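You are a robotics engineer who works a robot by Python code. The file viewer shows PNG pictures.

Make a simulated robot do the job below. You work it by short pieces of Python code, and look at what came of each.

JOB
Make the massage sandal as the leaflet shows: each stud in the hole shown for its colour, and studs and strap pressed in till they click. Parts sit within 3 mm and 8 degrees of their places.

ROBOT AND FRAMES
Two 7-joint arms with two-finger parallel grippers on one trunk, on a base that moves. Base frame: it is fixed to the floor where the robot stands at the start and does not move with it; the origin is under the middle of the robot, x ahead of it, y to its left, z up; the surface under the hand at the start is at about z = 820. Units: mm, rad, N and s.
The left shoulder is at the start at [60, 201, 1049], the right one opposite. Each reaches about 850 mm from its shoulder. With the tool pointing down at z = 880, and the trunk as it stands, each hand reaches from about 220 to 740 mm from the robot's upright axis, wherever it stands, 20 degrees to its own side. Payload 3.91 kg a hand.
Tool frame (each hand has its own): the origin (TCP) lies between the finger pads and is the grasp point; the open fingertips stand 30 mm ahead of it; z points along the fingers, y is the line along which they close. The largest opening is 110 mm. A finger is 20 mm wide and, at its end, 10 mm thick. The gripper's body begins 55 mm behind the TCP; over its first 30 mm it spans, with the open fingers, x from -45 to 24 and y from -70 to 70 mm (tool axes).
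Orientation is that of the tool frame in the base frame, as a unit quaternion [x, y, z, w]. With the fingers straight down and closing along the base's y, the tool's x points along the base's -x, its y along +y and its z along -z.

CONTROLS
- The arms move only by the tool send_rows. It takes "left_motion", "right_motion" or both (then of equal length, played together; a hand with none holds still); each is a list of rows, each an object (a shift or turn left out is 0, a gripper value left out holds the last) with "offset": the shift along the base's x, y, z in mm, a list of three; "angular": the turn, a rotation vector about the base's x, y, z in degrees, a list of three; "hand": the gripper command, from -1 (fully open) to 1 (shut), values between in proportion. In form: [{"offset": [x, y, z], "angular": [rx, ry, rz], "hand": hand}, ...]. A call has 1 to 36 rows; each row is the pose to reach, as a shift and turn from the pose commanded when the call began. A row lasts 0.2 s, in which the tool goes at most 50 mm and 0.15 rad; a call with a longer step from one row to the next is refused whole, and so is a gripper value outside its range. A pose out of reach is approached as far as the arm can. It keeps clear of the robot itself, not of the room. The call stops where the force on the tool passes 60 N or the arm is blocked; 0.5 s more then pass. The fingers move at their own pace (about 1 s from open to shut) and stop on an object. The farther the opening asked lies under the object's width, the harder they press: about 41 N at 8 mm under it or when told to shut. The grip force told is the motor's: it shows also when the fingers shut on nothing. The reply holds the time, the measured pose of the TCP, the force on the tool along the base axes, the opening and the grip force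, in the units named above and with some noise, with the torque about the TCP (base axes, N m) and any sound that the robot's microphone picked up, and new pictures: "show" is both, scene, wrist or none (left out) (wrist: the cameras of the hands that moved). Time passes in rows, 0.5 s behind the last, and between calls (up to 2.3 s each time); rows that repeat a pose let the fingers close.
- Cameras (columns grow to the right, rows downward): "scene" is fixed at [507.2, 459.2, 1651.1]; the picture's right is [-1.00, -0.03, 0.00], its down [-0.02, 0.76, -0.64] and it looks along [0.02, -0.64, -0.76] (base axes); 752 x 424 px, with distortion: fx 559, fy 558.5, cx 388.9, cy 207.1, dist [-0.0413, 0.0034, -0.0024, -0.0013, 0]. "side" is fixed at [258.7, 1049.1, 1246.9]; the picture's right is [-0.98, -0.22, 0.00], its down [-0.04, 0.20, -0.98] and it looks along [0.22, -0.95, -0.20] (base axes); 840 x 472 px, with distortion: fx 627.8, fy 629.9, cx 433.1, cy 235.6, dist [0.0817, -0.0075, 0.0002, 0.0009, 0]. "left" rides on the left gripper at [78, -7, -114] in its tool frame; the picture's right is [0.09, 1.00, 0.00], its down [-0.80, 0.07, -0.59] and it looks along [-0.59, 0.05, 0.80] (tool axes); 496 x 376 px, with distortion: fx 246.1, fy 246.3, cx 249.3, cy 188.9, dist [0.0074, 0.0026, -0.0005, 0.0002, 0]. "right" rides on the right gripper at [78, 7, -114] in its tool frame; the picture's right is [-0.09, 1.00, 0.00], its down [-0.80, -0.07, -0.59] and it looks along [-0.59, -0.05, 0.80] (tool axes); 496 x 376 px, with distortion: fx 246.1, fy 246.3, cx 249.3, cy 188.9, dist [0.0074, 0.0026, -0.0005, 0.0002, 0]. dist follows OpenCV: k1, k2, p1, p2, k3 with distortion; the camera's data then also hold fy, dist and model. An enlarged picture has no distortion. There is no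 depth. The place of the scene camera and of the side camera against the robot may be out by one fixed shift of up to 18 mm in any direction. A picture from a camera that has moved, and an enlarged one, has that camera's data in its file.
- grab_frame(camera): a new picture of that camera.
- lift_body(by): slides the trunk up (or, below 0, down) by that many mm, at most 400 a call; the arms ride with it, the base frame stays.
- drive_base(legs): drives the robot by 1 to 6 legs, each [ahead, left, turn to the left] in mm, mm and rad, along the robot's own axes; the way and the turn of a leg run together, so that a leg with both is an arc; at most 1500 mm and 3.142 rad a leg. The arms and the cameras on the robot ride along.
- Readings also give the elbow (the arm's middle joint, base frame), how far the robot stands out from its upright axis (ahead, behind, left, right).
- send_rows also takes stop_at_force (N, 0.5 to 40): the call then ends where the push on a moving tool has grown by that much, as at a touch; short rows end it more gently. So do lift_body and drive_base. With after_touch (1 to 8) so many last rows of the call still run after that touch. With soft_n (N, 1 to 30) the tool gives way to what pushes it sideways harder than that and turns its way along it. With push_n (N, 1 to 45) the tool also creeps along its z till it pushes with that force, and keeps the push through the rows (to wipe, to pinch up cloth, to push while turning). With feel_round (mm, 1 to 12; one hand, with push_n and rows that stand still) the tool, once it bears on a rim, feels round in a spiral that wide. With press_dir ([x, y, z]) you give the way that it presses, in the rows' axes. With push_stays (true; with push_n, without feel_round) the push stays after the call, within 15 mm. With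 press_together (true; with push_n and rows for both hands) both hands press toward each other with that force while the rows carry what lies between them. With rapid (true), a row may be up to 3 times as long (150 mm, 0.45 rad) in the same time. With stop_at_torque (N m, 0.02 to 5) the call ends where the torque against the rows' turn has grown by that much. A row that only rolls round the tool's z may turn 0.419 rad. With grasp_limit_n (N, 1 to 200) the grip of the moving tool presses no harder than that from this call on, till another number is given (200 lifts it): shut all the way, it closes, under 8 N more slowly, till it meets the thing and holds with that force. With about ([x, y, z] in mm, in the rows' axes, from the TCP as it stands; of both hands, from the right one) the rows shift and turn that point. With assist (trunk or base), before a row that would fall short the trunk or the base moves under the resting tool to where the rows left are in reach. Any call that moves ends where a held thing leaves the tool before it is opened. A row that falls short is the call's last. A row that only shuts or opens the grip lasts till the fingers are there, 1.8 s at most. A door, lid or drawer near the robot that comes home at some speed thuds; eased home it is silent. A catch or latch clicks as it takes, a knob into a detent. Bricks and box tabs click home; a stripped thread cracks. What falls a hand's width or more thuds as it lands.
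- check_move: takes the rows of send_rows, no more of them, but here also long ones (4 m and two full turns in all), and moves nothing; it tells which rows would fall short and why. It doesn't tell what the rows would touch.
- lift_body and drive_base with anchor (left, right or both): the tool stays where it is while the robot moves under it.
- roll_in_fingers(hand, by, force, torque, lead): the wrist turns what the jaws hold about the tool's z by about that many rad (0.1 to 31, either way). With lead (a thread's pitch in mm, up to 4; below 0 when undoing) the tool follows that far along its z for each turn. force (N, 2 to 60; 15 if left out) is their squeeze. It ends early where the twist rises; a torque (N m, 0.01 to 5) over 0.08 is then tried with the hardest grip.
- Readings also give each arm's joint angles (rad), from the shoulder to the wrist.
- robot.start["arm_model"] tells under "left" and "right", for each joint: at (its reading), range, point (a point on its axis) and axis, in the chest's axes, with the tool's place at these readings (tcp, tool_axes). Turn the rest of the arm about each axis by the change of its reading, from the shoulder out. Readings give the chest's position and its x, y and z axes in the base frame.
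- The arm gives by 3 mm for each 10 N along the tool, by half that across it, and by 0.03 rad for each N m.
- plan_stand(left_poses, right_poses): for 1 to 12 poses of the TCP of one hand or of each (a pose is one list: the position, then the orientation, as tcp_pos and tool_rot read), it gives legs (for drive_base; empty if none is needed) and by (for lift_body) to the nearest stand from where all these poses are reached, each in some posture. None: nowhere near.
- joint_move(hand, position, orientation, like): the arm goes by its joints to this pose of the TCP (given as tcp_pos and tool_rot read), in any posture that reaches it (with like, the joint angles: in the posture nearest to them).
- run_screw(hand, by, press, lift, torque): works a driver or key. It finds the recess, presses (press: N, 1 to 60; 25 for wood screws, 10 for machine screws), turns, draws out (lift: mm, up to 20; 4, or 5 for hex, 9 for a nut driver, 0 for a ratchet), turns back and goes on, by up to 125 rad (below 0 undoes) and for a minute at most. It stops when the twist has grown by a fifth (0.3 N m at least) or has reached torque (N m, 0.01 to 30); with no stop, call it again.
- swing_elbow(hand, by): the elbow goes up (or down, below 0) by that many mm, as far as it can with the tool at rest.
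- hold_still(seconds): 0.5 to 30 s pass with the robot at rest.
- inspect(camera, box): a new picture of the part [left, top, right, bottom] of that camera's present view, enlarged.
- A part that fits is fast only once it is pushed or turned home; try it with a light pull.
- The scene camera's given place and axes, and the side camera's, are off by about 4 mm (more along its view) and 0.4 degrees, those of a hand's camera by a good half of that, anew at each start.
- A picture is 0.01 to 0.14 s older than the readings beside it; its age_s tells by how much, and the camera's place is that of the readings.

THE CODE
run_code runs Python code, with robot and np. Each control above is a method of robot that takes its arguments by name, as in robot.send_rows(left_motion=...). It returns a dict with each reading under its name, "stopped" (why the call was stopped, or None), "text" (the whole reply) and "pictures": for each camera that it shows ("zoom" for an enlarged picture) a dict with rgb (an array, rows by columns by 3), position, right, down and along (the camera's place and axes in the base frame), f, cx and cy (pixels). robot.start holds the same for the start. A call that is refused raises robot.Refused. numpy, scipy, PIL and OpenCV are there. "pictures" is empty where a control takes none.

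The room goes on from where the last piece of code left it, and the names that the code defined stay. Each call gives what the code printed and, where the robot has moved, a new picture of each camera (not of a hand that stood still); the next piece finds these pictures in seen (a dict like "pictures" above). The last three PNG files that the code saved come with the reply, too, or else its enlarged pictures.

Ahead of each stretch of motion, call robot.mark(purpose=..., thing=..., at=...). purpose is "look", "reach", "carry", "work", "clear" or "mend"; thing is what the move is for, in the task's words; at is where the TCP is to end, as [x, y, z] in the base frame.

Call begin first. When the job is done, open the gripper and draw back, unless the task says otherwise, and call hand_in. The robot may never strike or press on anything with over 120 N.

Request:
begin()

```text
The code runs in /workdir/runs/start0.
clock: 0.0
left_tcp_pos: [373.2, 56.2, 1161.5]
left_tool_rot: [-0.001, 1.0, 0.0, 0.0]
left_force: [1.3, 0.7, 0.0]
left_torque: [-0.02, 0.03, 0.02]
left_width: 110.0
left_grip_force: 0.2
left_joint angles: [-0.667, 0.279, 0.0, 1.536, -0.274, 1.548, 0.703]
left_elbow: [134.0, 256.5, 1373.5]
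right_tcp_pos: [397.1, -201.6, 1112.7]
right_tool_rot: [0.0, 1.0, 0.0, 0.0]
right_force: [-1.0, 0.0, 0.5]
right_torque: [0.01, -0.04, 0.01]
right_width: 110.1
right_grip_force: 0.0
right_joint angles: [-0.084, 0.141, 0.208, 1.695, -0.368, 1.422, 0.368]
right_elbow: [107.9, -310.3, 1364.7]
trunk travel left (down, up): [-493.0, 97.0]
robot x, y, heading: [0.4, -0.2, 0.007]
stands out: [446.0, 287.0, 332.0, 384.0]
chest position: [1.3, -0.3, 1049.1]
chest axes: [[1.0, 0.0, -0.0014], [0.0, 1.0, 0.0003], [0.0014, -0.0003, 1.0]]
at 0 s; pictures: scene, right, left, side
```

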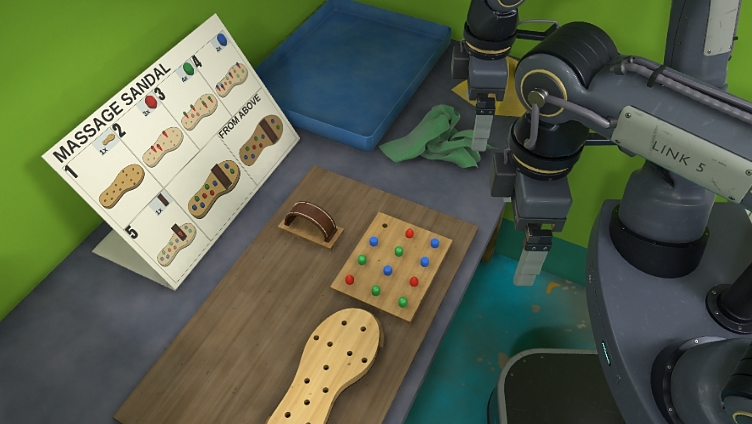

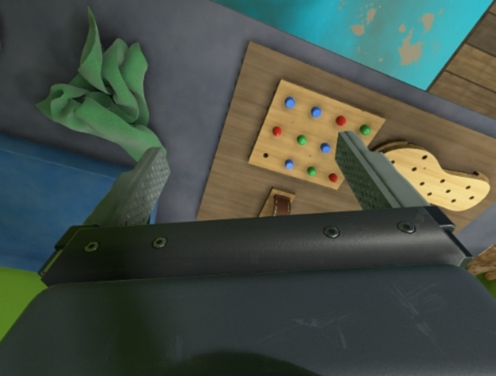

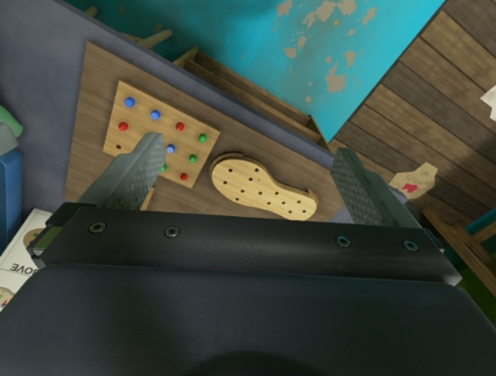

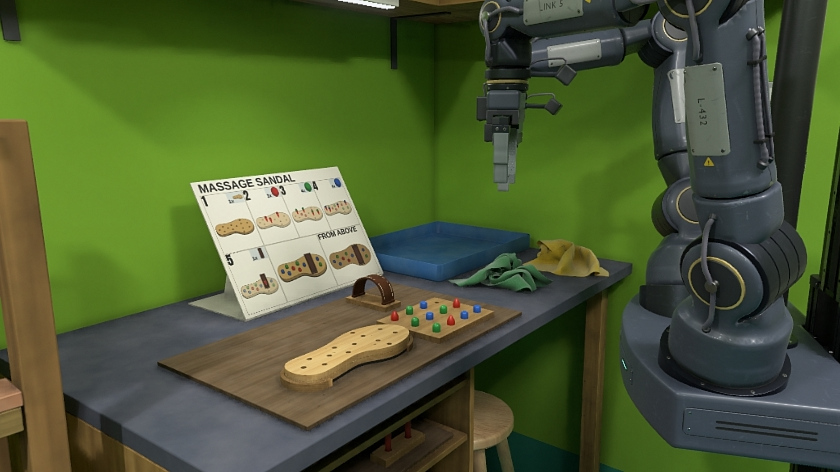

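```python
from PIL import Image
import cv2
print(robot.start.keys())
def save(p,n):
    Image.fromarray(p['rgb']).save(n)
r=robot.inspect(camera='scene',box=[30,5,310,295]); save(r['pictures']['zoom'],'a.png'); print({k:v for k,v in r['pictures']['zoom'].items() if k!='rgb'}, r['pictures']['zoom']['rgb'].shape)
r=robot.inspect(camera='side',box=[180,160,390,325]); save(r['pictures']['zoom'],'b.png')
r=robot.inspect(camera='scene',box=[250,190,470,424]); save(r['pictures']['zoom'],'c.png')
print(robot.start['arm_model'])
```

```text
dict_keys(['stopped', 'text', 'clock', 'left_tcp_pos', 'left_tool_rot', 'left_force', 'left_torque', 'left_width', 'left_grip_force', 'left_joint angles', 'left_elbow', 'right_tcp_pos', 'right_tool_rot', 'right_force', 'right_torque', 'right_width', 'right_grip_force', 'right_joint angles', 'right_elbow', 'trunk travel left (down, up)', 'robot x, y, heading', 'stands out', 'chest position', 'chest axes', 'pictures', 'arm_model'])
{'position': array([ 507.2,  459.2, 1651.1]), 'right': array([-0.9995, -0.0324,  0.    ]), 'down': array([-0.0248,  0.764 , -0.6447]), 'along': array([ 0.0209, -0.6444, -0.7644]), 'f': 795.5, 'cx': 574.5, 'cy': 292.2, 'age_s': 0.024} (421, 752, 3)
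{'left': {'at': [-0.66637, 0.27943, -0.00052, 1.53659, -0.27314, 1.54776, 0.70284], 'range': [[-2.25147, 2.25147], [-1.46608, 2.05949], [-2.56563, 2.56563], [0.03491, 2.6529], [-2.86234, 2.86234], [-2.00713, 2.00713], [-3.00197, 3.00197]], 'point': [[58.8, 146.5, -150.9], [58.6, 201.8, 0.2], [80.4, 219.0, 97.7], [131.4, 259.1, 325.3], [207.6, 194.6, 323.1], [369.5, 57.5, 318.6], [369.6, 57.5, 248.6]], 'axis': [[-0.0013, 0.3432, 0.9393], [0.6186, 0.7383, -0.2689], [-0.2155, -0.1697, -0.9616], [0.6181, 0.7387, -0.2689], [-0.7629, 0.6462, 0.0214], [0.6463, 0.7631, 0.0009], [-0.0019, 0.0004, 1.0]], 'slides': [False, False, False, False, False, False, False], 'tcp': [369.8, 57.4, 113.6], 'tool_axes': [[-1.0, 0.0, -0.0019], [0.0, 1.0, -0.0004], [0.0019, -0.0004, -1.0]]}, 'right': {'at': [-0.08378, 0.14172, 0.20822, 1.69471, -0.36809, 1.42314, 0.36792], 'range': [[-2.25147, 2.25147], [-1.46608, 2.05949], [-2.56563, 2.56563], [0.03491, 2.6529], [-2.86234, 2.86234], [-2.00713, 2.00713], [-3.00197, 3.00197]], 'point': [[58.8, -145.9, -150.8], [58.6, -201.1, 0.4], [72.7, -234.3, 95.1], [105.7, -311.9, 316.2], [197.9, -276.5, 301.7], [393.8, -201.2, 270.8], [394.0, -201.2, 200.8]], 'axis': [[0.0013, 0.3426, -0.9395], [-0.0841, 0.9362, 0.3413], [0.1395, -0.3281, 0.9343], [-0.2862, 0.8899, 0.3552], [0.9235, 0.355, -0.1454], [-0.359, 0.9333, -0.0009], [0.002, -0.0002, -1.0]], 'slides': [False, False, False, False, False, False, False], 'tcp': [394.3, -201.2, 65.8], 'tool_axes': [[-1.0, 0.0008, -0.002], [0.0008, 1.0, -0.0002], [0.002, -0.0002, -1.0]]}}
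at 0 s; pictures: a.png, b.png, c.png
```

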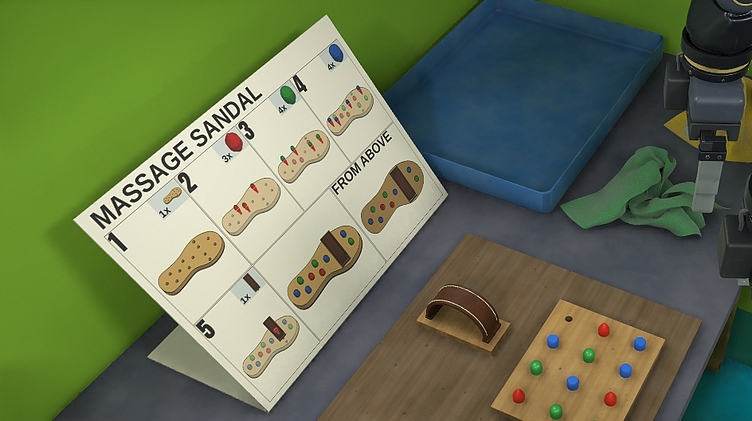

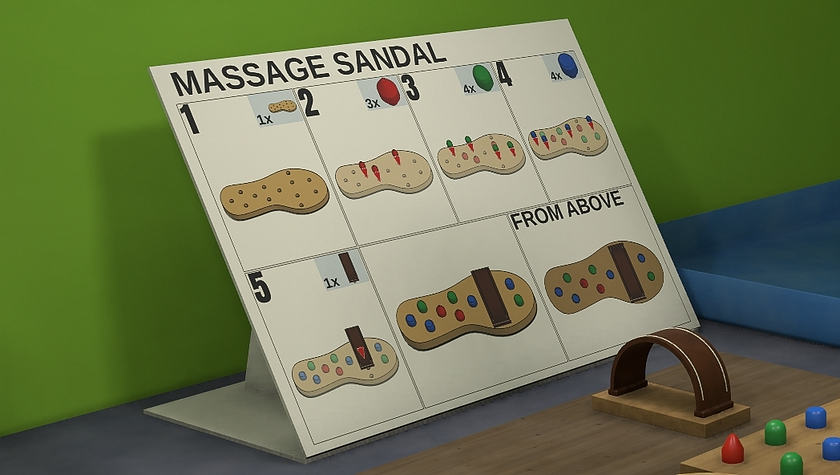

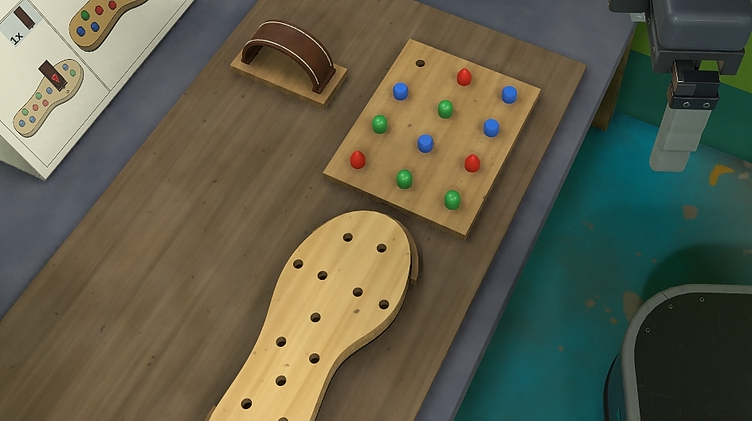

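```python
Z={}
def zoom(cam,box,n):
    r=robot.inspect(camera=cam,box=box); p=r['pictures']['zoom']; Z[n]=p; save(p,n+'.png'); return p
zoom('side',[320,235,385,277],'l1')
zoom('scene',[222,110,302,170],'l2')
zoom('side',[272,245,336,287],'l3')
```

```text
at 0 s; pictures: l1.png, l2.png, l3.png
```

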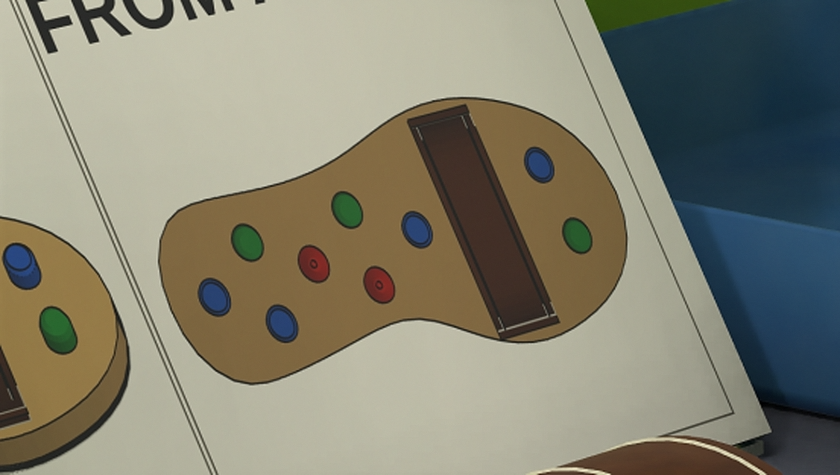

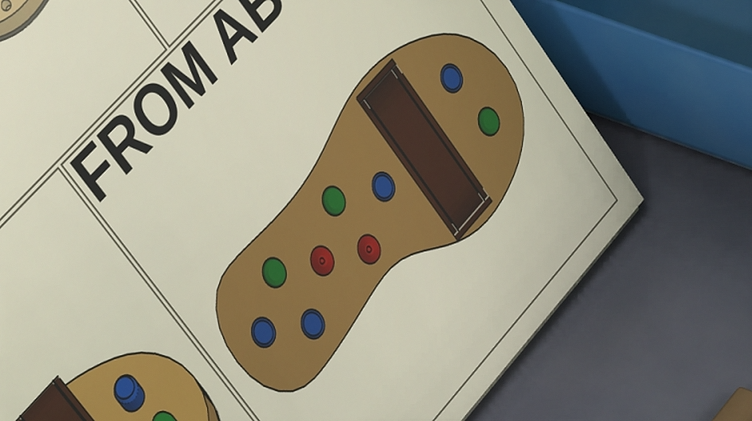

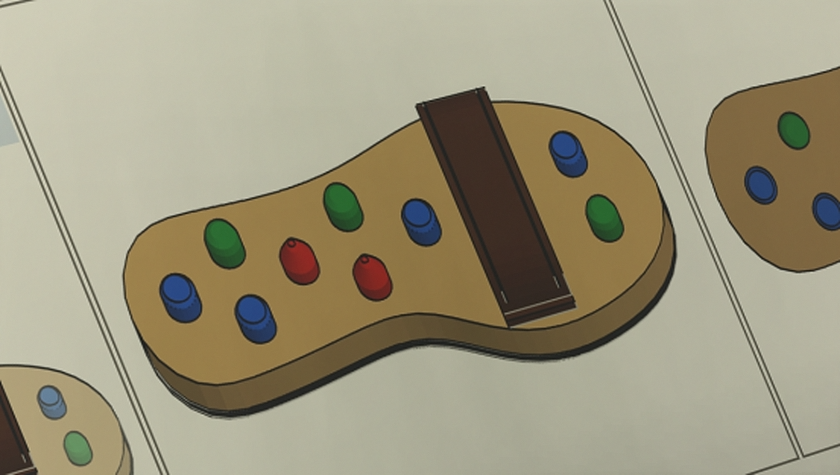

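```python
zoom('side',[208,200,294,245],'l4')
zoom('side',[285,190,360,230],'l5')
zoom('scene',[95,120,190,215],'l6')
```

```text
at 0 s; pictures: l4.png, l5.png, l6.png
```

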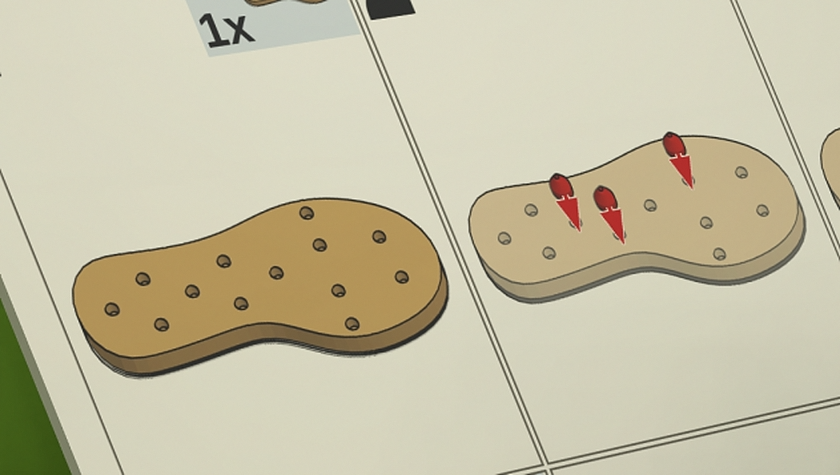

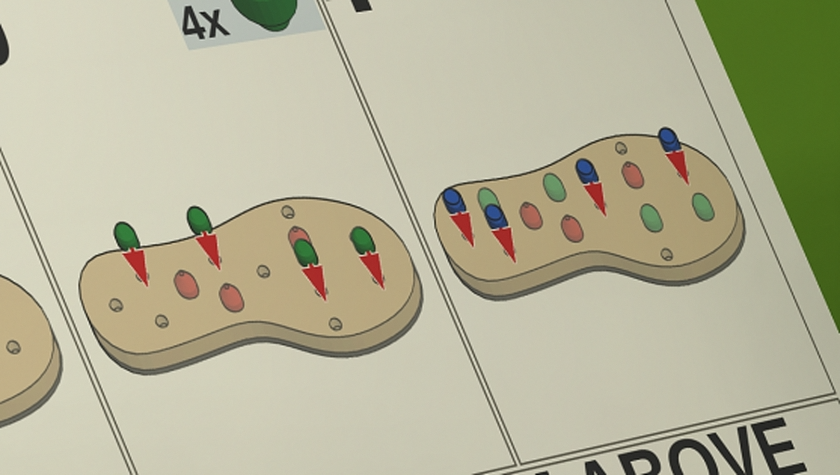

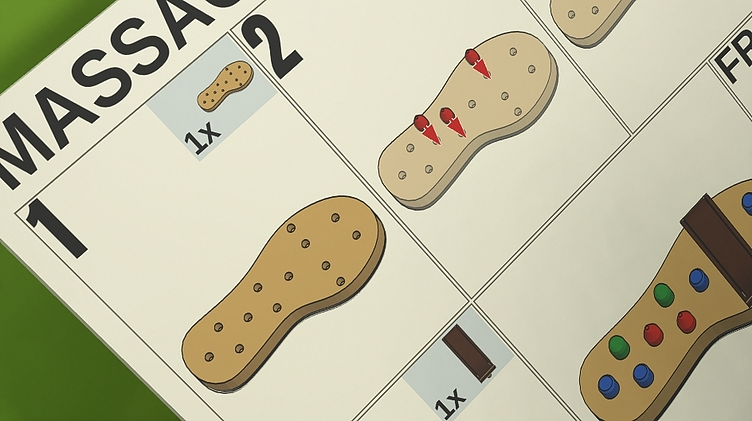

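```python
zoom('side',[270,310,425,400],'s_sole')
zoom('side',[372,285,502,350],'s_studs')
zoom('side',[335,268,415,318],'s_strap')
```

```text
at 0 s; pictures: s_sole.png, s_studs.png, s_strap.png
```

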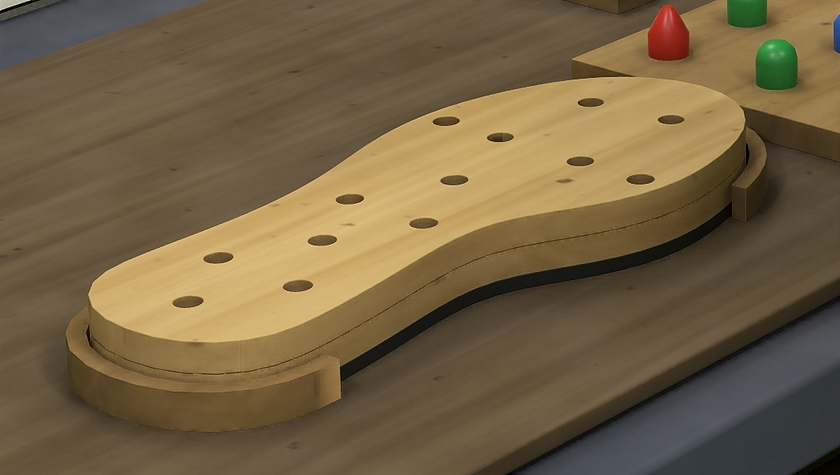

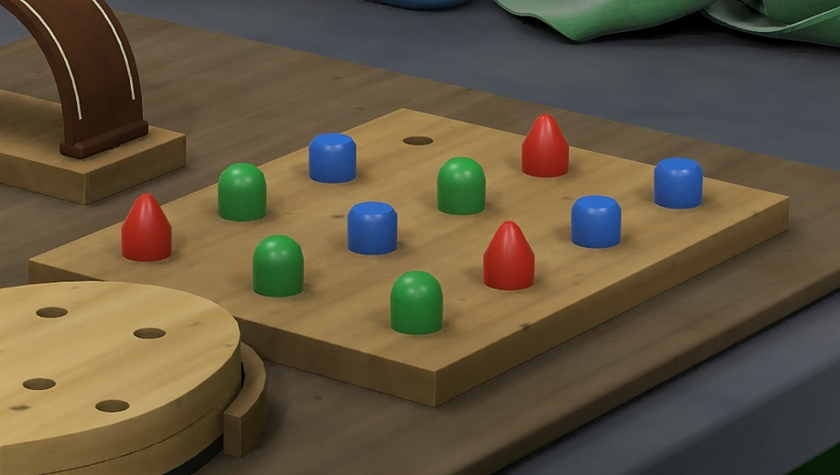

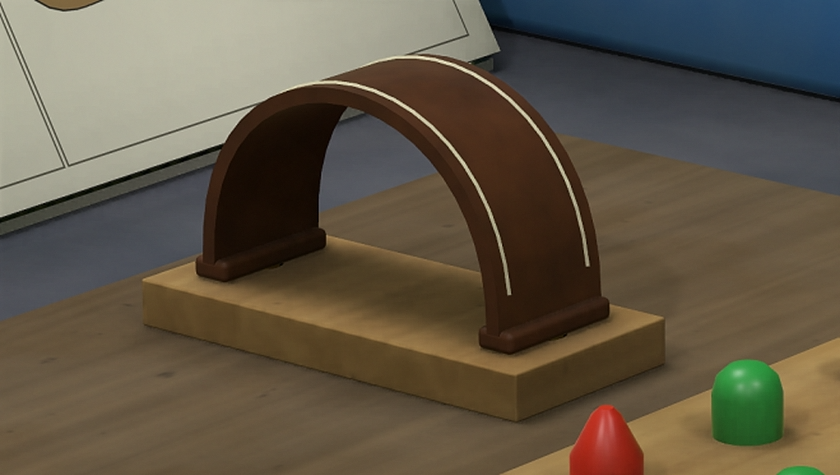

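```python
zoom('left',[200,135,330,235],'L_sole')
zoom('left',[95,75,230,195],'L_studs')
zoom('right',[240,75,390,225],'R_studs')
```

```text
at 0 s; pictures: L_sole.png, L_studs.png, R_studs.png
```

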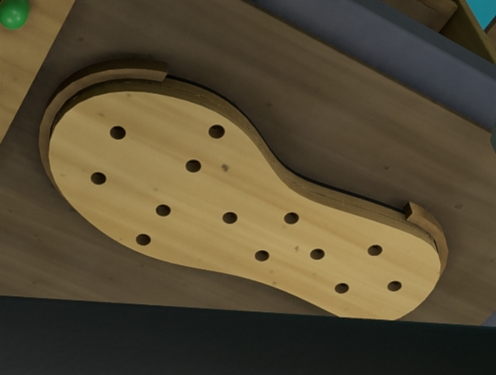

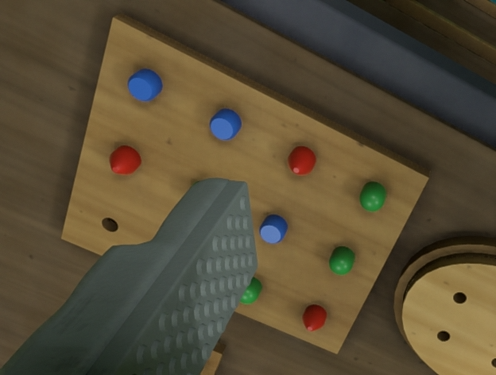

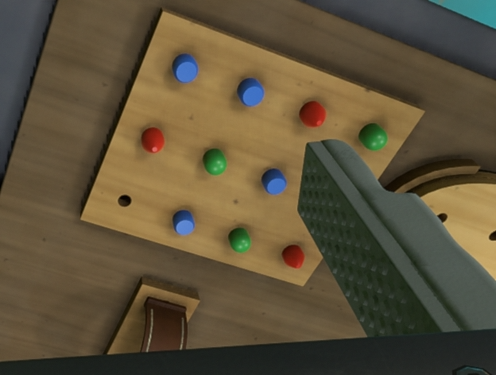

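```python
zoom('right',[375,135,495,220],'R_sole')
zoom('scene',[265,303,390,424],'c_sole')
zoom('scene',[328,208,456,324],'c_studs')
zoom('scene',[272,195,350,252],'c_strap')
```

```text
at 0 s; pictures: c_sole.png, c_studs.png, c_strap.png
```

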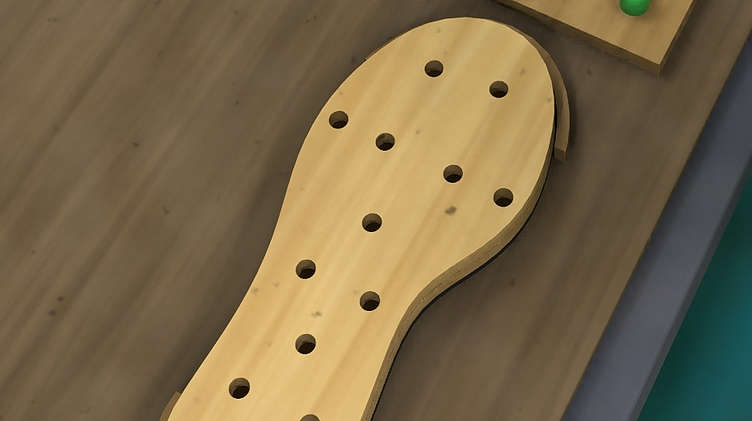

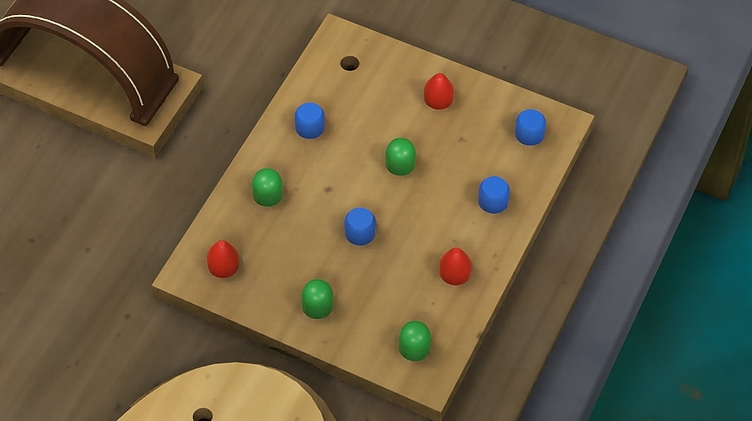

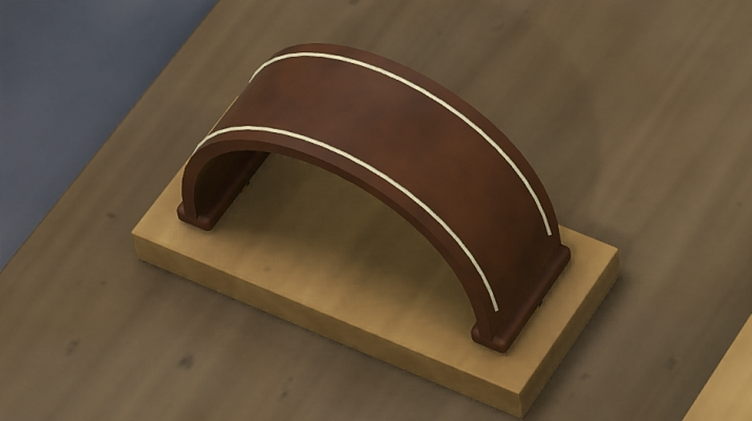

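View /workdir/runs/start0/R_sole.png

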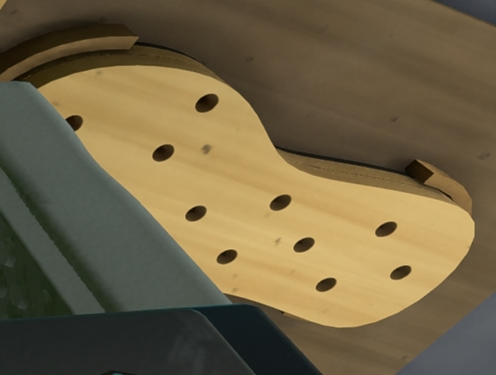

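```python
for n,p in Z.items():
    if n[0]!='l': print(n,{k:v for k,v in p.items() if k!='rgb'})
for n,p in robot.start['pictures'].items(): print(n,{k:v for k,v in p.items() if k!='rgb'})
```

```text
s_sole {'position': array([ 258.7, 1049.1, 1246.9]), 'right': array([-0.9754, -0.2206,  0.    ]), 'down': array([-0.0449,  0.1988, -0.979 ]), 'along': array([ 0.2159, -0.9549, -0.2038]), 'f': 3336.8, 'cx': 872.4, 'cy': -391.8, 'age_s': 0.043}
s_studs {'position': array([ 258.7, 1049.1, 1246.9]), 'right': array([-0.9754, -0.2206,  0.    ]), 'down': array([-0.0449,  0.1988, -0.979 ]), 'along': array([ 0.2159, -0.9549, -0.2038]), 'f': 4062.2, 'cx': 394.7, 'cy': -289.6, 'age_s': 0.043}
s_strap {'position': array([ 258.7, 1049.1, 1246.9]), 'right': array([-0.9754, -0.2206,  0.    ]), 'down': array([-0.0449,  0.1988, -0.979 ]), 'along': array([ 0.2159, -0.9549, -0.2038]), 'f': 5984.7, 'cx': 972.9, 'cy': -307.0, 'age_s': 0.043}
L_sole {'position': array([ 295.7,   50.5, 1275.1]), 'right': array([-8.720e-02,  9.962e-01,  5.000e-04]), 'down': array([0.8016, 0.07  , 0.5937]), 'along': array([ 0.5915,  0.0521, -0.8046]), 'f': 924.0, 'cx': 189.0, 'cy': 202.0, 'age_s': 0.042}
L_studs {'position': array([ 295.7,   50.5, 1275.1]), 'right': array([-8.720e-02,  9.962e-01,  5.000e-04]), 'down': array([0.8016, 0.07  , 0.5937]), 'along': array([ 0.5915,  0.0521, -0.8046]), 'f': 771.5, 'cx': 519.3, 'cy': 355.8, 'age_s': 0.042}
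R_studs {'position': array([ 319.4, -194. , 1228.4]), 'right': array([0.0883, 0.9961, 0.    ]), 'down': array([ 0.8013, -0.071 ,  0.5941]), 'along': array([ 0.5918, -0.0524, -0.8043]), 'f': 617.1, 'cx': 83.7, 'cy': 284.6, 'age_s': 0.023}
R_sole {'position': array([ 319.4, -194. , 1228.4]), 'right': array([0.0883, 0.9961, 0.    ]), 'down': array([ 0.8013, -0.071 ,  0.5941]), 'along': array([ 0.5918, -0.0524, -0.8043]), 'f': 1035.9, 'cx': -527.6, 'cy': 235.1, 'age_s': 0.023}
c_sole {'position': array([ 507.2,  459.2, 1651.1]), 'right': array([-0.9995, -0.0324,  0.    ]), 'down': array([-0.0248,  0.764 , -0.6447]), 'along': array([ 0.0209, -0.6444, -0.7644]), 'f': 1907.3, 'cx': 587.1, 'cy': -328.5, 'age_s': 0.024}
c_studs {'position': array([ 507.2,  459.2, 1651.1]), 'right': array([-0.9995, -0.0324,  0.    ]), 'down': array([-0.0248,  0.764 , -0.6447]), 'along': array([ 0.0209, -0.6444, -0.7644]), 'f': 2016.5, 'cx': 364.5, 'cy': -3.5, 'age_s': 0.024}
c_strap {'position': array([ 507.2,  459.2, 1651.1]), 'right': array([-0.9995, -0.0324,  0.    ]), 'down': array([-0.0248,  0.764 , -0.6447]), 'along': array([ 0.0209, -0.6444, -0.7644]), 'f': 4114.5, 'cx': 950.2, 'cy': 88.6, 'age_s': 0.024}
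scene {'position': array([ 507.2,  459.2, 1651.1]), 'right': array([-0.9995, -0.0324,  0.    ]), 'down': array([-0.0248,  0.764 , -0.6447]), 'along': array([ 0.0209, -0.6444, -0.7644]), 'f': 559.0, 'cx': 388.9, 'cy': 207.1, 'fy': 558.5, 'dist': array([-0.0413,  0.0034, -0.0024, -0.0013,  0.    ]), 'model': 'radial', 'age_s': 0.024}
right {'position': array([ 319.4, -194. , 1228.4]), 'right': array([0.0883, 0.9961, 0.    ]), 'down': array([ 0.8013, -0.071 ,  0.5941]), 'along': array([ 0.5918, -0.0524, -0.8043]), 'f': 246.1, 'cx': 249.3, 'cy': 188.9, 'fy': 246.3, 'dist': array([ 0.0074,  0.0026, -0.0005,  0.0002,  0.    ]), 'model': 'radial', 'age_s': 0.023}
left {'position': array([ 295.7,   50.5, 1275.1]), 'right': array([-8.720e-02,  9.962e-01,  5.000e-04]), 'down': array([0.8016, 0.07  , 0.5937]), 'along': array([ 0.5915,  0.0521, -0.8046]), 'f': 246.1, 'cx': 249.3, 'cy': 188.9, 'fy': 246.3, 'dist': array([ 0.0074,  0.0026, -0.0005,  0.0002,  0.    ]), 'model': 'radial', 'age_s': 0.042}
side {'position': array([ 258.7, 1049.1, 1246.9]), 'right': array([-0.9754, -0.2206,  0.    ]), 'down': array([-0.0449,  0.1988, -0.979 ]), 'along': array([ 0.2159, -0.9549, -0.2038]), 'f': 627.8, 'cx': 433.1, 'cy': 235.6, 'fy': 629.9, 'dist': array([ 0.0817, -0.0075,  0.0002,  0.0009,  0.    ]), 'model': 'radial', 'age_s': 0.043}
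at 0 s; pictures: none, as the robot has not moved
```

```python
from scipy.optimize import least_squares
from scipy.spatial.transform import Rotation as Rot
from scipy import ndimage as ndi
np.set_printoptions(precision=2,suppress=True,linewidth=160)
def camR(p):
    M=np.array([p['right'],p['down'],p['along']],float).T
    U,_,Vt=np.linalg.svd(M); return U@Vt
def proj(p,X,dt=np.zeros(3),dr=np.zeros(3)):
    R=Rot.from_rotvec(dr).as_matrix()@camR(p)
    q=(np.asarray(X,float)-(p['position']+dt))@R
    return np.stack([p['cx']+p['f']*q[...,0]/q[...,2],p['cy']+p['f']*q[...,1]/q[...,2]],-1)
def ray(p,uv,dt=np.zeros(3),dr=np.zeros(3)):
    R=Rot.from_rotvec(dr).as_matrix()@camR(p)
    d=R@np.array([(uv[0]-p['cx'])/p['f'],(uv[1]-p['cy'])/p['f'],1]); return p['position']+dt,d/np.linalg.norm(d)
def onz(p,uv,z,dt=np.zeros(3),dr=np.zeros(3)):
    o,d=ray(p,uv,dt,dr); return o+d*(z-o[2])/d[2]
def hole_fit(p,uv,rmax):
    g=ndi.gaussian_filter(p['rgb'][...,0].astype(float)*0.6+p['rgb'][...,1]*0.4,0.6)
    c=np.array(uv,float)
    for it in range(2):
        th=np.linspace(0,2*np.pi,72,endpoint=False); rr=np.arange(0,rmax,0.1)
        prof=ndi.map_coordinates(g,[c[1]+np.outer(np.sin(th),rr),c[0]+np.outer(np.cos(th),rr)],order=1,mode='nearest')
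        bg=np.median(prof[:,-10:]); pts=[]
        for t,pr in zip(th,prof):
            i=np.where(pr<0.80*bg)[0]
            if len(i)==0 or i[-1]>len(rr)-5: continue
            i=i[-1]; lo=pr[max(0,i-25)]
            thr=(lo+bg)/2
            j=np.where(pr<thr)[0]
            if len(j)==0: continue
            pts.append(c+rr[j[-1]]*np.array([np.cos(t),np.sin(t)]))
        e=cv2.fitEllipse(np.array(pts,np.float32)); c=np.array(e[0])
    return c,e[1]
man={'s_sole':dict(H1=(188,301),H2=(218,257),H3=(298,286),H4=(321,240),H5=(349,199),H6=(423,223),H7=(454,180),H8=(500,137),H9=(580,161),H10=(591,102),H11=(671,119),S1=(446,121),S2=(640,179)),
'c_sole':dict(H2=(239,388),H4=(305,344),H5=(305,269),H6=(369,301),H7=(372,222),H8=(385,141),H9=(453,174),H10=(434,68),H11=(498,89),S1=(338,119),S2=(503,197)),
'L_sole':dict(H1=(394,286),H2=(341,288),H3=(375,250),H4=(317,254),H5=(262,256),H6=(291,218),H7=(230,218),H8=(163,210),H9=(193,166),H10=(98,178),H11=(118,132),S1=(143,239),S2=(216,131)),
'R_sole':dict(H1=(400,272),H2=(326,285),H3=(386,229),H4=(303,245),H5=(227,257),H6=(280,202),H7=(196,213),H9=(163,152),S2=(206,102)),
's_studs':dict(E=(418,140),H10=(51,312),H11=(149,333),H9=(39,384),S2=(112,406)),'c_studs':dict(E=(349,63)),'L_studs':dict(E=(110,225),H11=(459,298),H10=(443,336)),'R_studs':dict(E=(124,201))}
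obs=[]
for n,d in man.items():
    for k,uv in d.items():
        c,ax=hole_fit(Z[n],uv,{'s':24,'c':17,'L':13,'R':17}[n[0]])
        obs.append((n,k,c,0.3)); print(n,k,c,np.array(ax))
# tray corners (top)
cor={'s_studs':dict(C1=(404,108),C2=(789,197),C3=(435,371),C4=(28,260)),'c_studs':dict(C1=(329,13),C2=(594,116),C3=(441,412),C4=(152,286)),
'L_studs':dict(C1=(61,238),C2=(113,16),C3=(429,179),C4=(338,353)),'R_studs':dict(C1=(81,218),C2=(164,10),C3=(425,111),C4=(303,286))}
for n,d in cor.items():
    for k,uv in d.items(): obs.append((n,k,np.array(uv,float),1.0))
names=sorted({o[1] for o in obs})
cams='scLR'
def unpack(x):
    C={c:(x[6*i:6*i+3],x[6*i+3:6*i+6]/1000) for i,c in enumerate(cams)}
    P={k:x[27+3*i:30+3*i] for i,k in enumerate(names)}
    return C,P,x[24:27]
def res(x):
    C,P,sh=unpack(x); r=[]
    for n,k,uv,s in obs: r+=list((proj(Z[n],P[k],*C[n[0]])-uv)/s)
    for c in 'sc': r+=list((C[c][0]-sh)/3)+list(C[c][1]/0.005)
    for c in 'LR': r+=list(C[c][0]/1.5)+list(C[c][1]/0.003)
    r+=list(sh/10)
    return np.array(r)
x0=np.zeros(27+3*len(names))
for i,k in enumerate(names):
    o=[o for o in obs if o[1]==k][0]; x0[27+3*i:30+3*i]=onz(Z[o[0]],o[2],840)
s=least_squares(res,x0); C0,P0,sh=unpack(s.x)
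print(s.cost,len(s.fun),len(x0)); 
for c in cams: print(c,C0[c][0],np.degrees(C0[c][1]))
for k in names: print(k,P0[k])
```

```text
s_sole H1 [187.5  301.49] [11.65 31.  ]
s_sole H2 [218.07 257.49] [10.92 29.99]
s_sole H3 [297.5  285.51] [11.61 30.28]
s_sole H4 [321.92 239.97] [10.65 29.43]
s_sole H5 [349.34 198.72] [ 9.98 28.35]
s_sole H6 [423.23 222.89] [10.57 28.66]
s_sole H7 [453.98 179.78] [ 9.8 28. ]
s_sole H8 [499.88 136.99] [ 9.13 27.01]
s_sole H9 [573.77 167.24] [19.31 38.81]
s_sole H10 [590.29 102.06] [ 8.83 26.29]
s_sole H11 [670.61 119.28] [ 9.03 26.42]
s_sole S1 [445.65 120.77] [ 9.26 26.81]
s_sole S2 [640.05 178.95] [10.23 28.02]
c_sole H2 [238.85 387.69] [19.57 22.25]
c_sole H4 [305.1  343.49] [19.31 21.33]
c_sole H5 [305.33 268.67] [18.52 20.66]
c_sole H6 [369.35 300.61] [19.17 20.59]
c_sole H7 [371.48 222.09] [18.22 20.13]
c_sole H8 [384.8  141.28] [17.18 19.39]
c_sole H9 [452.56 173.24] [17.74 19.49]
c_sole H10 [433.59  68.17] [16.64 18.78]
c_sole H11 [498.42  88.9 ] [16.74 18.84]
c_sole S1 [338.12 119.3 ] [17.38 19.66]
c_sole S2 [502.82 196.98] [18.67 19.87]
L_sole H1 [394.03 285.7 ] [ 9.95 14.03]
L_sole H2 [341.35 287.83] [10.07 13.84]
L_sole H3 [374.49 249.95] [10.63 14.41]
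L_sole H4 [316.89 253.79] [10.64 14.17]
L_sole H5 [261.5  255.35] [10.65 14.06]
L_sole H6 [291.   217.77] [11.4  14.48]
L_sole H7 [229.46 217.43] [11.52 14.45]
L_sole H8 [162.76 209.94] [11.6  14.53]
L_sole H9 [192.9  165.55] [12.42 15.11]
L_sole H10 [ 97.95 177.91] [12.23 15.28]
L_sole H11 [117.42 132.23] [13.16 15.58]
L_sole S1 [142.81 239.27] [11.33 14.5 ]
L_sole S2 [216.16 131.23] [13.48 15.94]
R_sole H1 [400.34 272.18] [11.48 22.6 ]
R_sole H2 [325.64 284.34] [11.58 21.67]
R_sole H3 [385.72 228.81] [12.25 23.24]
R_sole H4 [303.58 244.46] [12.23 22.4 ]
R_sole H5 [226.52 256.45] [12.28 21.62]
R_sole H6 [280.14 202.16] [13.08 23.01]
R_sole H7 [195.53 213.1 ] [13.18 22.24]
R_sole H9 [162.89 152.44] [14.45 23.16]
R_sole S2 [206.4  102.74] [15.53 25.1 ]
s_studs E [417.71 140.43] [ 8.84 31.01]
s_studs H10 [ 51.33 312.03] [10.79 32.07]
s_studs H11 [149.14 332.98] [10.89 32.39]
s_studs H9 [ 38.68 383.7 ] [11.76 33.23]
s_studs S2 [111.84 405.56] [12.52 34.08]
c_studs E [349.36  62.92] [14.67 19.01]
L_studs E [109.57 224.24] [12.1  17.36]
L_studs H11 [459.4  297.41] [10.9 12.8]
L_studs H10 [443.12 335.61] [10.06 12.58]
R_studs E [124.17 200.34] [11.54 13.02]
273.7092451963709 171 81
s [ 5.59 -4.17  0.85] [0.16 0.   0.02]
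c [ 4.02 -2.27  0.2 ] [-0.09  0.22 -0.12]
L [-0.81  0.92  0.59] [-0.08  0.08 -0.01]
R [ 0.7  -0.86 -0.6 ] [ 0.04 -0.15  0.04]
C1 [ 547.15 -216.73  840.08]
C2 [ 410.85 -155.07  839.47]
C3 [487.06  13.36 839.48]
C4 [623.52 -47.99 839.54]
E [ 535.33 -184.45  839.75]
H1 [657.15 208.13 852.43]
H10 [592.77  26.12 852.64]
H11 [561.86  35.72 852.58]
H2 [661.56 176.43 852.51]
H3 [630.5  190.47 852.45]
H4 [636.36 157.05 852.49]
H5 [640.37 124.46 852.56]
H6 [611.15 137.66 852.47]
H7 [613.91 102.32 852.56]
H8 [611.86  63.75 852.68]
H9 [580.49  78.38 851.78]
S1 [634.27  53.6  852.72]
S2 [556.67  88.6  852.47]
at 0 s; pictures: none, as the robot has not moved
```

```python
obs=[o for o in obs if not(o[0]=='s_sole' and o[1]=='H9')]
s=least_squares(res,s.x); C0,P0,sh=unpack(s.x)
print(s.cost)
for c in cams: print(c,C0[c][0],np.degrees(C0[c][1]))
for k in names: print(k,P0[k])
print('hole d',14.45/924*((P0['H7']-Z['L_sole']['position'])@Z['L_sole']['along']), 28/3336.8*((P0['H7']-Z['s_sole']['position'])@Z['s_sole']['along']))
def tri(lst,C=None):
    C=C or C0
    A=np.zeros((3,3));b=np.zeros(3)
    for n,uv in lst:
        o,d=ray(Z[n],uv,*C[n[0]]); M=np.eye(3)-np.outer(d,d); A+=M; b+=M@o
    return np.linalg.solve(A,b)
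def colmask(rgb,col):
    f=rgb.astype(float); r,g,b=f[...,0],f[...,1],f[...,2]
    if col=='R': return (r>1.9*g)&(r>50)
    if col=='G': return (g>1.15*r)&(g>1.15*b)&(g>30)
    if col=='B': return (b>1.1*r)&(b>1.05*g)&(b>40)
def blob(p,uv,col):
    m=ndi.binary_fill_holes(ndi.binary_closing(colmask(p['rgb'],col),iterations=1)); l,n=ndi.label(m); m=l==l[int(uv[1]),int(uv[0])]
    ys,xs=np.nonzero(m); return m,xs,ys
st={'R1':((146,235),(223,260)),'G1':((242,195),(267,188)),'B1':((332,160),(310,121)),'G2':((278,268),(317,299)),'B2':((372,228),(360,227)),'G3':((461,187),(400,157)),'R2':((545,152),(438,93)),'G4':((416,303),(415,341)),'R3':((509,262),(455,268)),'B3':((596,222),(493,195)),'B4':((678,183),(530,128))}
ST={}
for k,(a,b) in st.items():
    m,xs,ys=blob(Z['s_studs'],a,k[0]); m2,x2,y2=blob(Z['c_studs'],b,k[0])
    X=tri([('s_studs',(xs.mean(),ys.mean())),('c_studs',(x2.mean(),y2.mean()))]); ST[k]=X
    sc=((X-Z['s_studs']['position'])@Z['s_studs']['along'])/Z['s_studs']['f']
    print(k,X,'w',round((np.ptp(xs)+1)*sc,1),'hproj',round((np.ptp(ys)+1)*sc,1))
print('red tips',tri([('s_studs',(147,193)),('c_studs',(223,241))]),tri([('s_studs',(509,221)),('c_studs',(456,249))]))
print('blue tops',tri([('s_studs',(372,207)),('c_studs',(360,218))]))
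for nm,a,b in [('blockA',(143,279),(132,233)),('blockB',(517,376),(521,396)),('blockC',(665,317),(619,249)),('foot near out',(512,341),(504,345)),('foot near out2',(608,301),(570,251)),('foot far',(198,260),(178,209)),('stitch1',(509,294),(496,310)),('stitch2',(588,265),(550,235))]:
    print(nm,tri([('s_strap',a),('c_strap',b)]))
```

```text
6.812779506583407
s [ 6.19 -4.87  0.16] [ 0.15 -0.    0.  ]
c [ 3.83 -3.43  1.37] [ 0.01  0.24 -0.07]
L [-0.78  0.61  0.45] [-0.05  0.08  0.02]
R [ 0.67 -0.52 -0.46] [ 0.   -0.13  0.02]
C1 [ 547.21 -216.69  839.86]
C2 [ 410.93 -155.05  839.25]
C3 [487.1   13.4  839.32]
C4 [623.52 -47.94 839.37]
E [ 535.39 -184.41  839.53]
H1 [657.1  208.16 852.31]
H10 [592.8   26.11 852.44]
H11 [561.91  35.69 852.37]
H2 [661.51 176.47 852.38]
H3 [630.46 190.51 852.32]
H4 [636.32 157.09 852.36]
H5 [640.33 124.51 852.42]
H6 [611.12 137.7  852.34]
H7 [613.88 102.37 852.43]
H8 [611.87  63.74 852.5 ]
H9 [579.91  78.17 852.34]
S1 [634.27  53.6  852.54]
S2 [556.68  88.67 852.32]
hole d 8.303816359471455 8.904059733249502
R1 [590.49 -58.89 847.06] w 14.9 hproj 20.6
G1 [ 572.22 -101.11  846.63] w 14.7 hproj 18.1
B1 [ 553.79 -142.6   845.71] w 14.8 hproj 15.8
G2 [545.14 -39.46 846.35] w 14.9 hproj 18.1
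B2 [526.69 -80.97 845.45] w 15.0 hproj 16.2
G3 [ 508.09 -121.59  846.46] w 14.8 hproj 17.9
R2 [ 489.53 -161.63  847.07] w 14.9 hproj 20.3
G4 [499.5  -18.76 846.25] w 15.0 hproj 18.2
R3 [480.93 -58.75 846.84] w 14.9 hproj 20.2
B3 [ 462.53 -101.35  845.45] w 15.1 hproj 16.3
B4 [ 444.02 -142.4   845.6 ] w 15.2 hproj 16.1
red tips [590.33 -61.76 858.16] [481.13 -61.43 857.74]
blue tops [526.58 -80.98 852.1 ]
blockA [ 732.44 -174.48  839.92]
blockB [ 630.24 -127.85  839.64]
blockC [ 610.18 -173.6   839.88]
foot near out [ 635.31 -140.59  843.05]
foot near out2 [ 621.85 -169.24  844.12]
foot far [ 721.14 -179.64  843.58]
stitch1 [ 636.89 -144.13  852.45]
stitch2 [ 625.95 -167.54  852.61]
at 0 s; pictures: none, as the robot has not moved
```

```python
zoom('side',[465,85,570,200],'s_f0')
zoom('scene',[490,200,590,295],'c_f0')
zoom('right',[250,180,310,225],'R_strap')
R0=Rot.from_quat([0,1,0,0]); YAW=-24.3
Rg=Rot.from_euler('z',YAW,degrees=True)*R0
Lp=np.array(robot.start['left_tcp_pos']); Rp=np.array(robot.start['right_tcp_pos'])
for k,X in list(ST.items())+[(k,P0[k]) for k in ['H1','H2','H5','H8']]:
    T=np.array([X[0],X[1],872 if k in ST else 885])
    print(k,robot.check_move(left_motion=[dict(offset=list(T+[0,0,50]-Lp),angular=[0,0,YAW]),dict(offset=list(T-Lp),angular=[0,0,YAW])])['text'][:300])
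for T in ([671,-174,895],[595,71,900]):
    T=np.array(T,float)
    print(T,robot.check_move(right_motion=[dict(offset=list(T+[0,0,50]-Rp),angular=[0,0,YAW]),dict(offset=list(T-Rp),angular=[0,0,YAW])])['text'][:400])
```

```text
R1 every row is in reach
G1 every row is in reach
B1 every row is in reach
G2 every row is in reach
B2 every row is in reach
G3 every row is in reach
R2 every row is in reach
G4 every row is in reach
R3 every row is in reach
B3 every row is in reach
B4 left hand would fall short: row 1, 2 (row 1: the arm would meet the other arm; short by 77.0 mm and 0.087 rad; the last pose is in reach with the trunk moved by 50.0 mm; with assist the robot looks for a place from which the rows are in reach)
H1 every row is in reach
H2 every row is in reach
H5 every row is in reach
H8 every row is in reach
[ 671. -174.  895.] every row is in reach
[595.  71. 900.] every row is in reach
at 0 s; pictures: scene, side, s_f0.png, c_f0.png, R_strap.png
```

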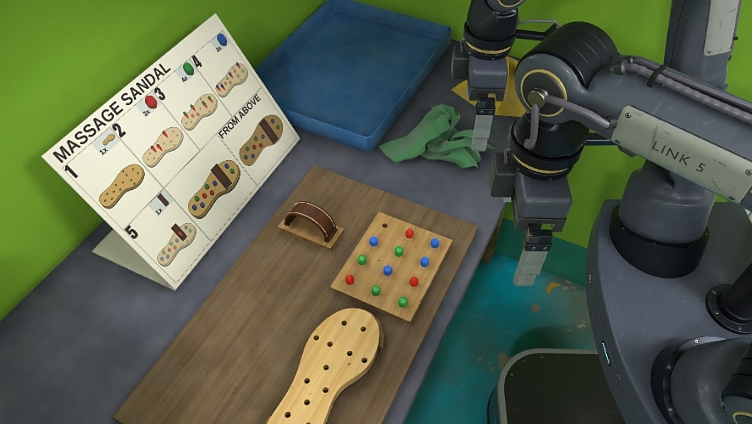

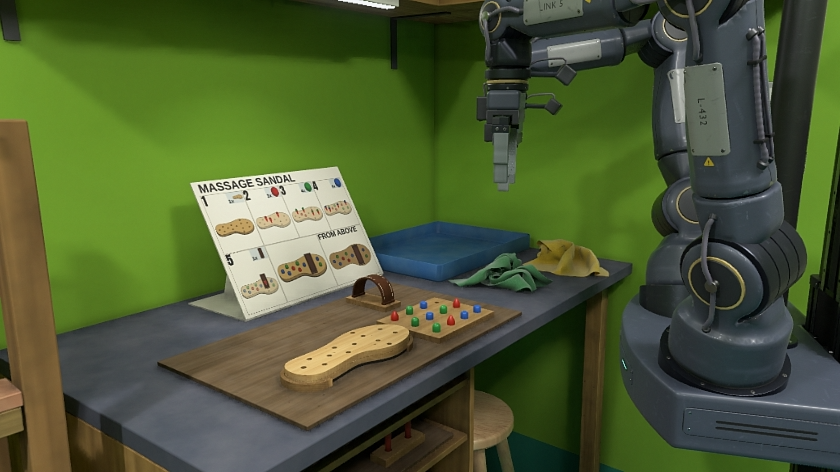

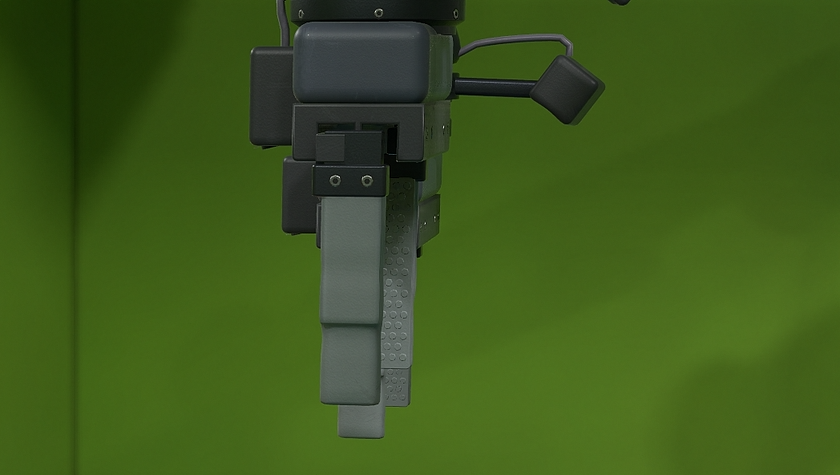

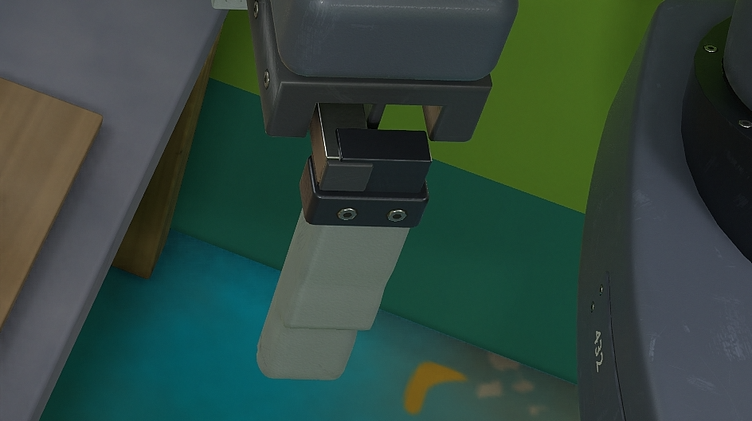

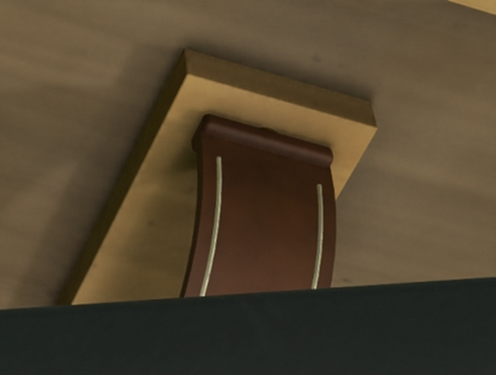

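```python
LOG=[]
CMD={'left':Lp.copy(),'right':Rp.copy()}
def hv(w): return float(np.clip(1-w/55,-1,1))
def bez(ctrl,n=400):
    from math import comb
    ctrl=np.array(ctrl,float); t=np.linspace(0,1,n)[:,None]; m=len(ctrl)-1
    return sum(comb(m,i)*t**i*(1-t)**(m-i)*ctrl[i] for i in range(m+1))
def timed(pts,vmax=42,nmin=2):
    d=np.r_[0,np.cumsum(np.linalg.norm(np.diff(pts,axis=0),axis=1))]
    n=max(nmin,int(np.ceil(1.5*d[-1]/vmax))); u=np.arange(1,n+1)/n; e=3*u**2-2*u**3
    return np.stack([np.interp(e*d[-1],d,pts[:,i]) for i in range(3)],1),e
def mkrows(h,P,e=None,ang=(0,0,0),w=None):
    rows=[]
    for i,p in enumerate(P):
        r=dict(offset=[float(v) for v in np.array(p)-CMD[h]])
        if e is not None and np.any(ang): r['angular']=[float(a*e[i]) for a in ang]
        if w is not None:
            wi=w[i] if np.ndim(w) else w
            if wi is not None: r['hand']=hv(wi)
        rows.append(r)
    return rows
def brief(r,h):
    extra=[l for l in r['text'].split('\n') if not l.startswith(('left_','right_','trunk','robot x','stands','chest','clock'))]
    print('t',r['clock'],'pos',r[h+'_tcp_pos'],'rot',np.degrees((Rot.from_quat(r[h+'_tool_rot'])*Rg.inv()).as_rotvec()),'F',r[h+'_force'],'T',r[h+'_torque'],'w',r[h+'_width'],'g',r[h+'_grip_force'],'stop',r['stopped'],extra)
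def send(h,rows,**k):
    global last
    r=robot.send_rows(**{h+'_motion':rows},**k); last=r; LOG.append(r)
    if r['stopped'] or 'push_n' in k: CMD[h]=np.array(r[h+'_tcp_pos'],float)
    else: CMD[h]=CMD[h]+np.array(rows[-1].get('offset',[0,0,0]))
    brief(r,h); return r
T=np.array([ST['R1'][0],ST['R1'][1],912.])
robot.mark(purpose='reach',thing='red stud',at=[T[0],T[1],872])
P,e=timed(bez([Lp,Lp*0.4+0.6*(T+[0,0,200]),T+[0,0,90],T]))
r=send('left',mkrows('left',P,e,(0,0,YAW),w=110+(28-110)*e))
print(r['text'])
zoom('left',[170,70,330,200],'L1')
zoom('side',[362,270,442,330],'s1')
zoom('scene',[315,230,385,300],'c1')
```

```text
t 3.4 pos [589.6, -58.1, 912.2] rot [0.16 0.2  0.29] F [-0.4, 0.9, -0.3] T [0.01, 0.0, 0.0] w 29.0 g 0.0 stop None ["left joints allow a turn about the tool's z of: [3.316, -3.142]"]
clock: 3.4
left_tcp_pos: [589.6, -58.1, 912.2]
left_tool_rot: [0.208, 0.978, 0.001, -0.002]
left_force: [-0.4, 0.9, -0.3]
left_torque: [0.01, 0.0, 0.0]
left_width: 29.0
left_grip_force: 0.0
left_joint angles: [-0.459, 1.204, 0.026, 0.848, -0.353, 1.272, 0.187]
left_elbow: [340.4, 109.2, 1210.7]
right_tcp_pos: [397.2, -202.0, 1112.3]
right_tool_rot: [0.0, 1.0, 0.001, -0.001]
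right_force: [-0.5, 0.4, 0.7]
right_torque: [0.04, 0.03, -0.01]
right_width: 110.1
right_grip_force: 0.1
right_joint angles: [-0.084, 0.14, 0.208, 1.696, -0.367, 1.422, 0.368]
right_elbow: [109.7, -313.6, 1366.5]
left joints allow a turn about the tool's z of: [3.316, -3.142]
trunk travel left (down, up): [-493.0, 97.0]
robot x, y, heading: [0.4, -0.2, 0.007]
stands out: [642.0, 287.0, 294.0, 385.0]
chest position: [2.1, -1.4, 1049.3]
chest axes: [[1.0, 0.0, -0.0021], [0.0, 1.0, 0.0008], [0.0021, -0.0008, 1.0]]
at 3 s; pictures: scene, left, side, L1.png, s1.png, c1.png
```

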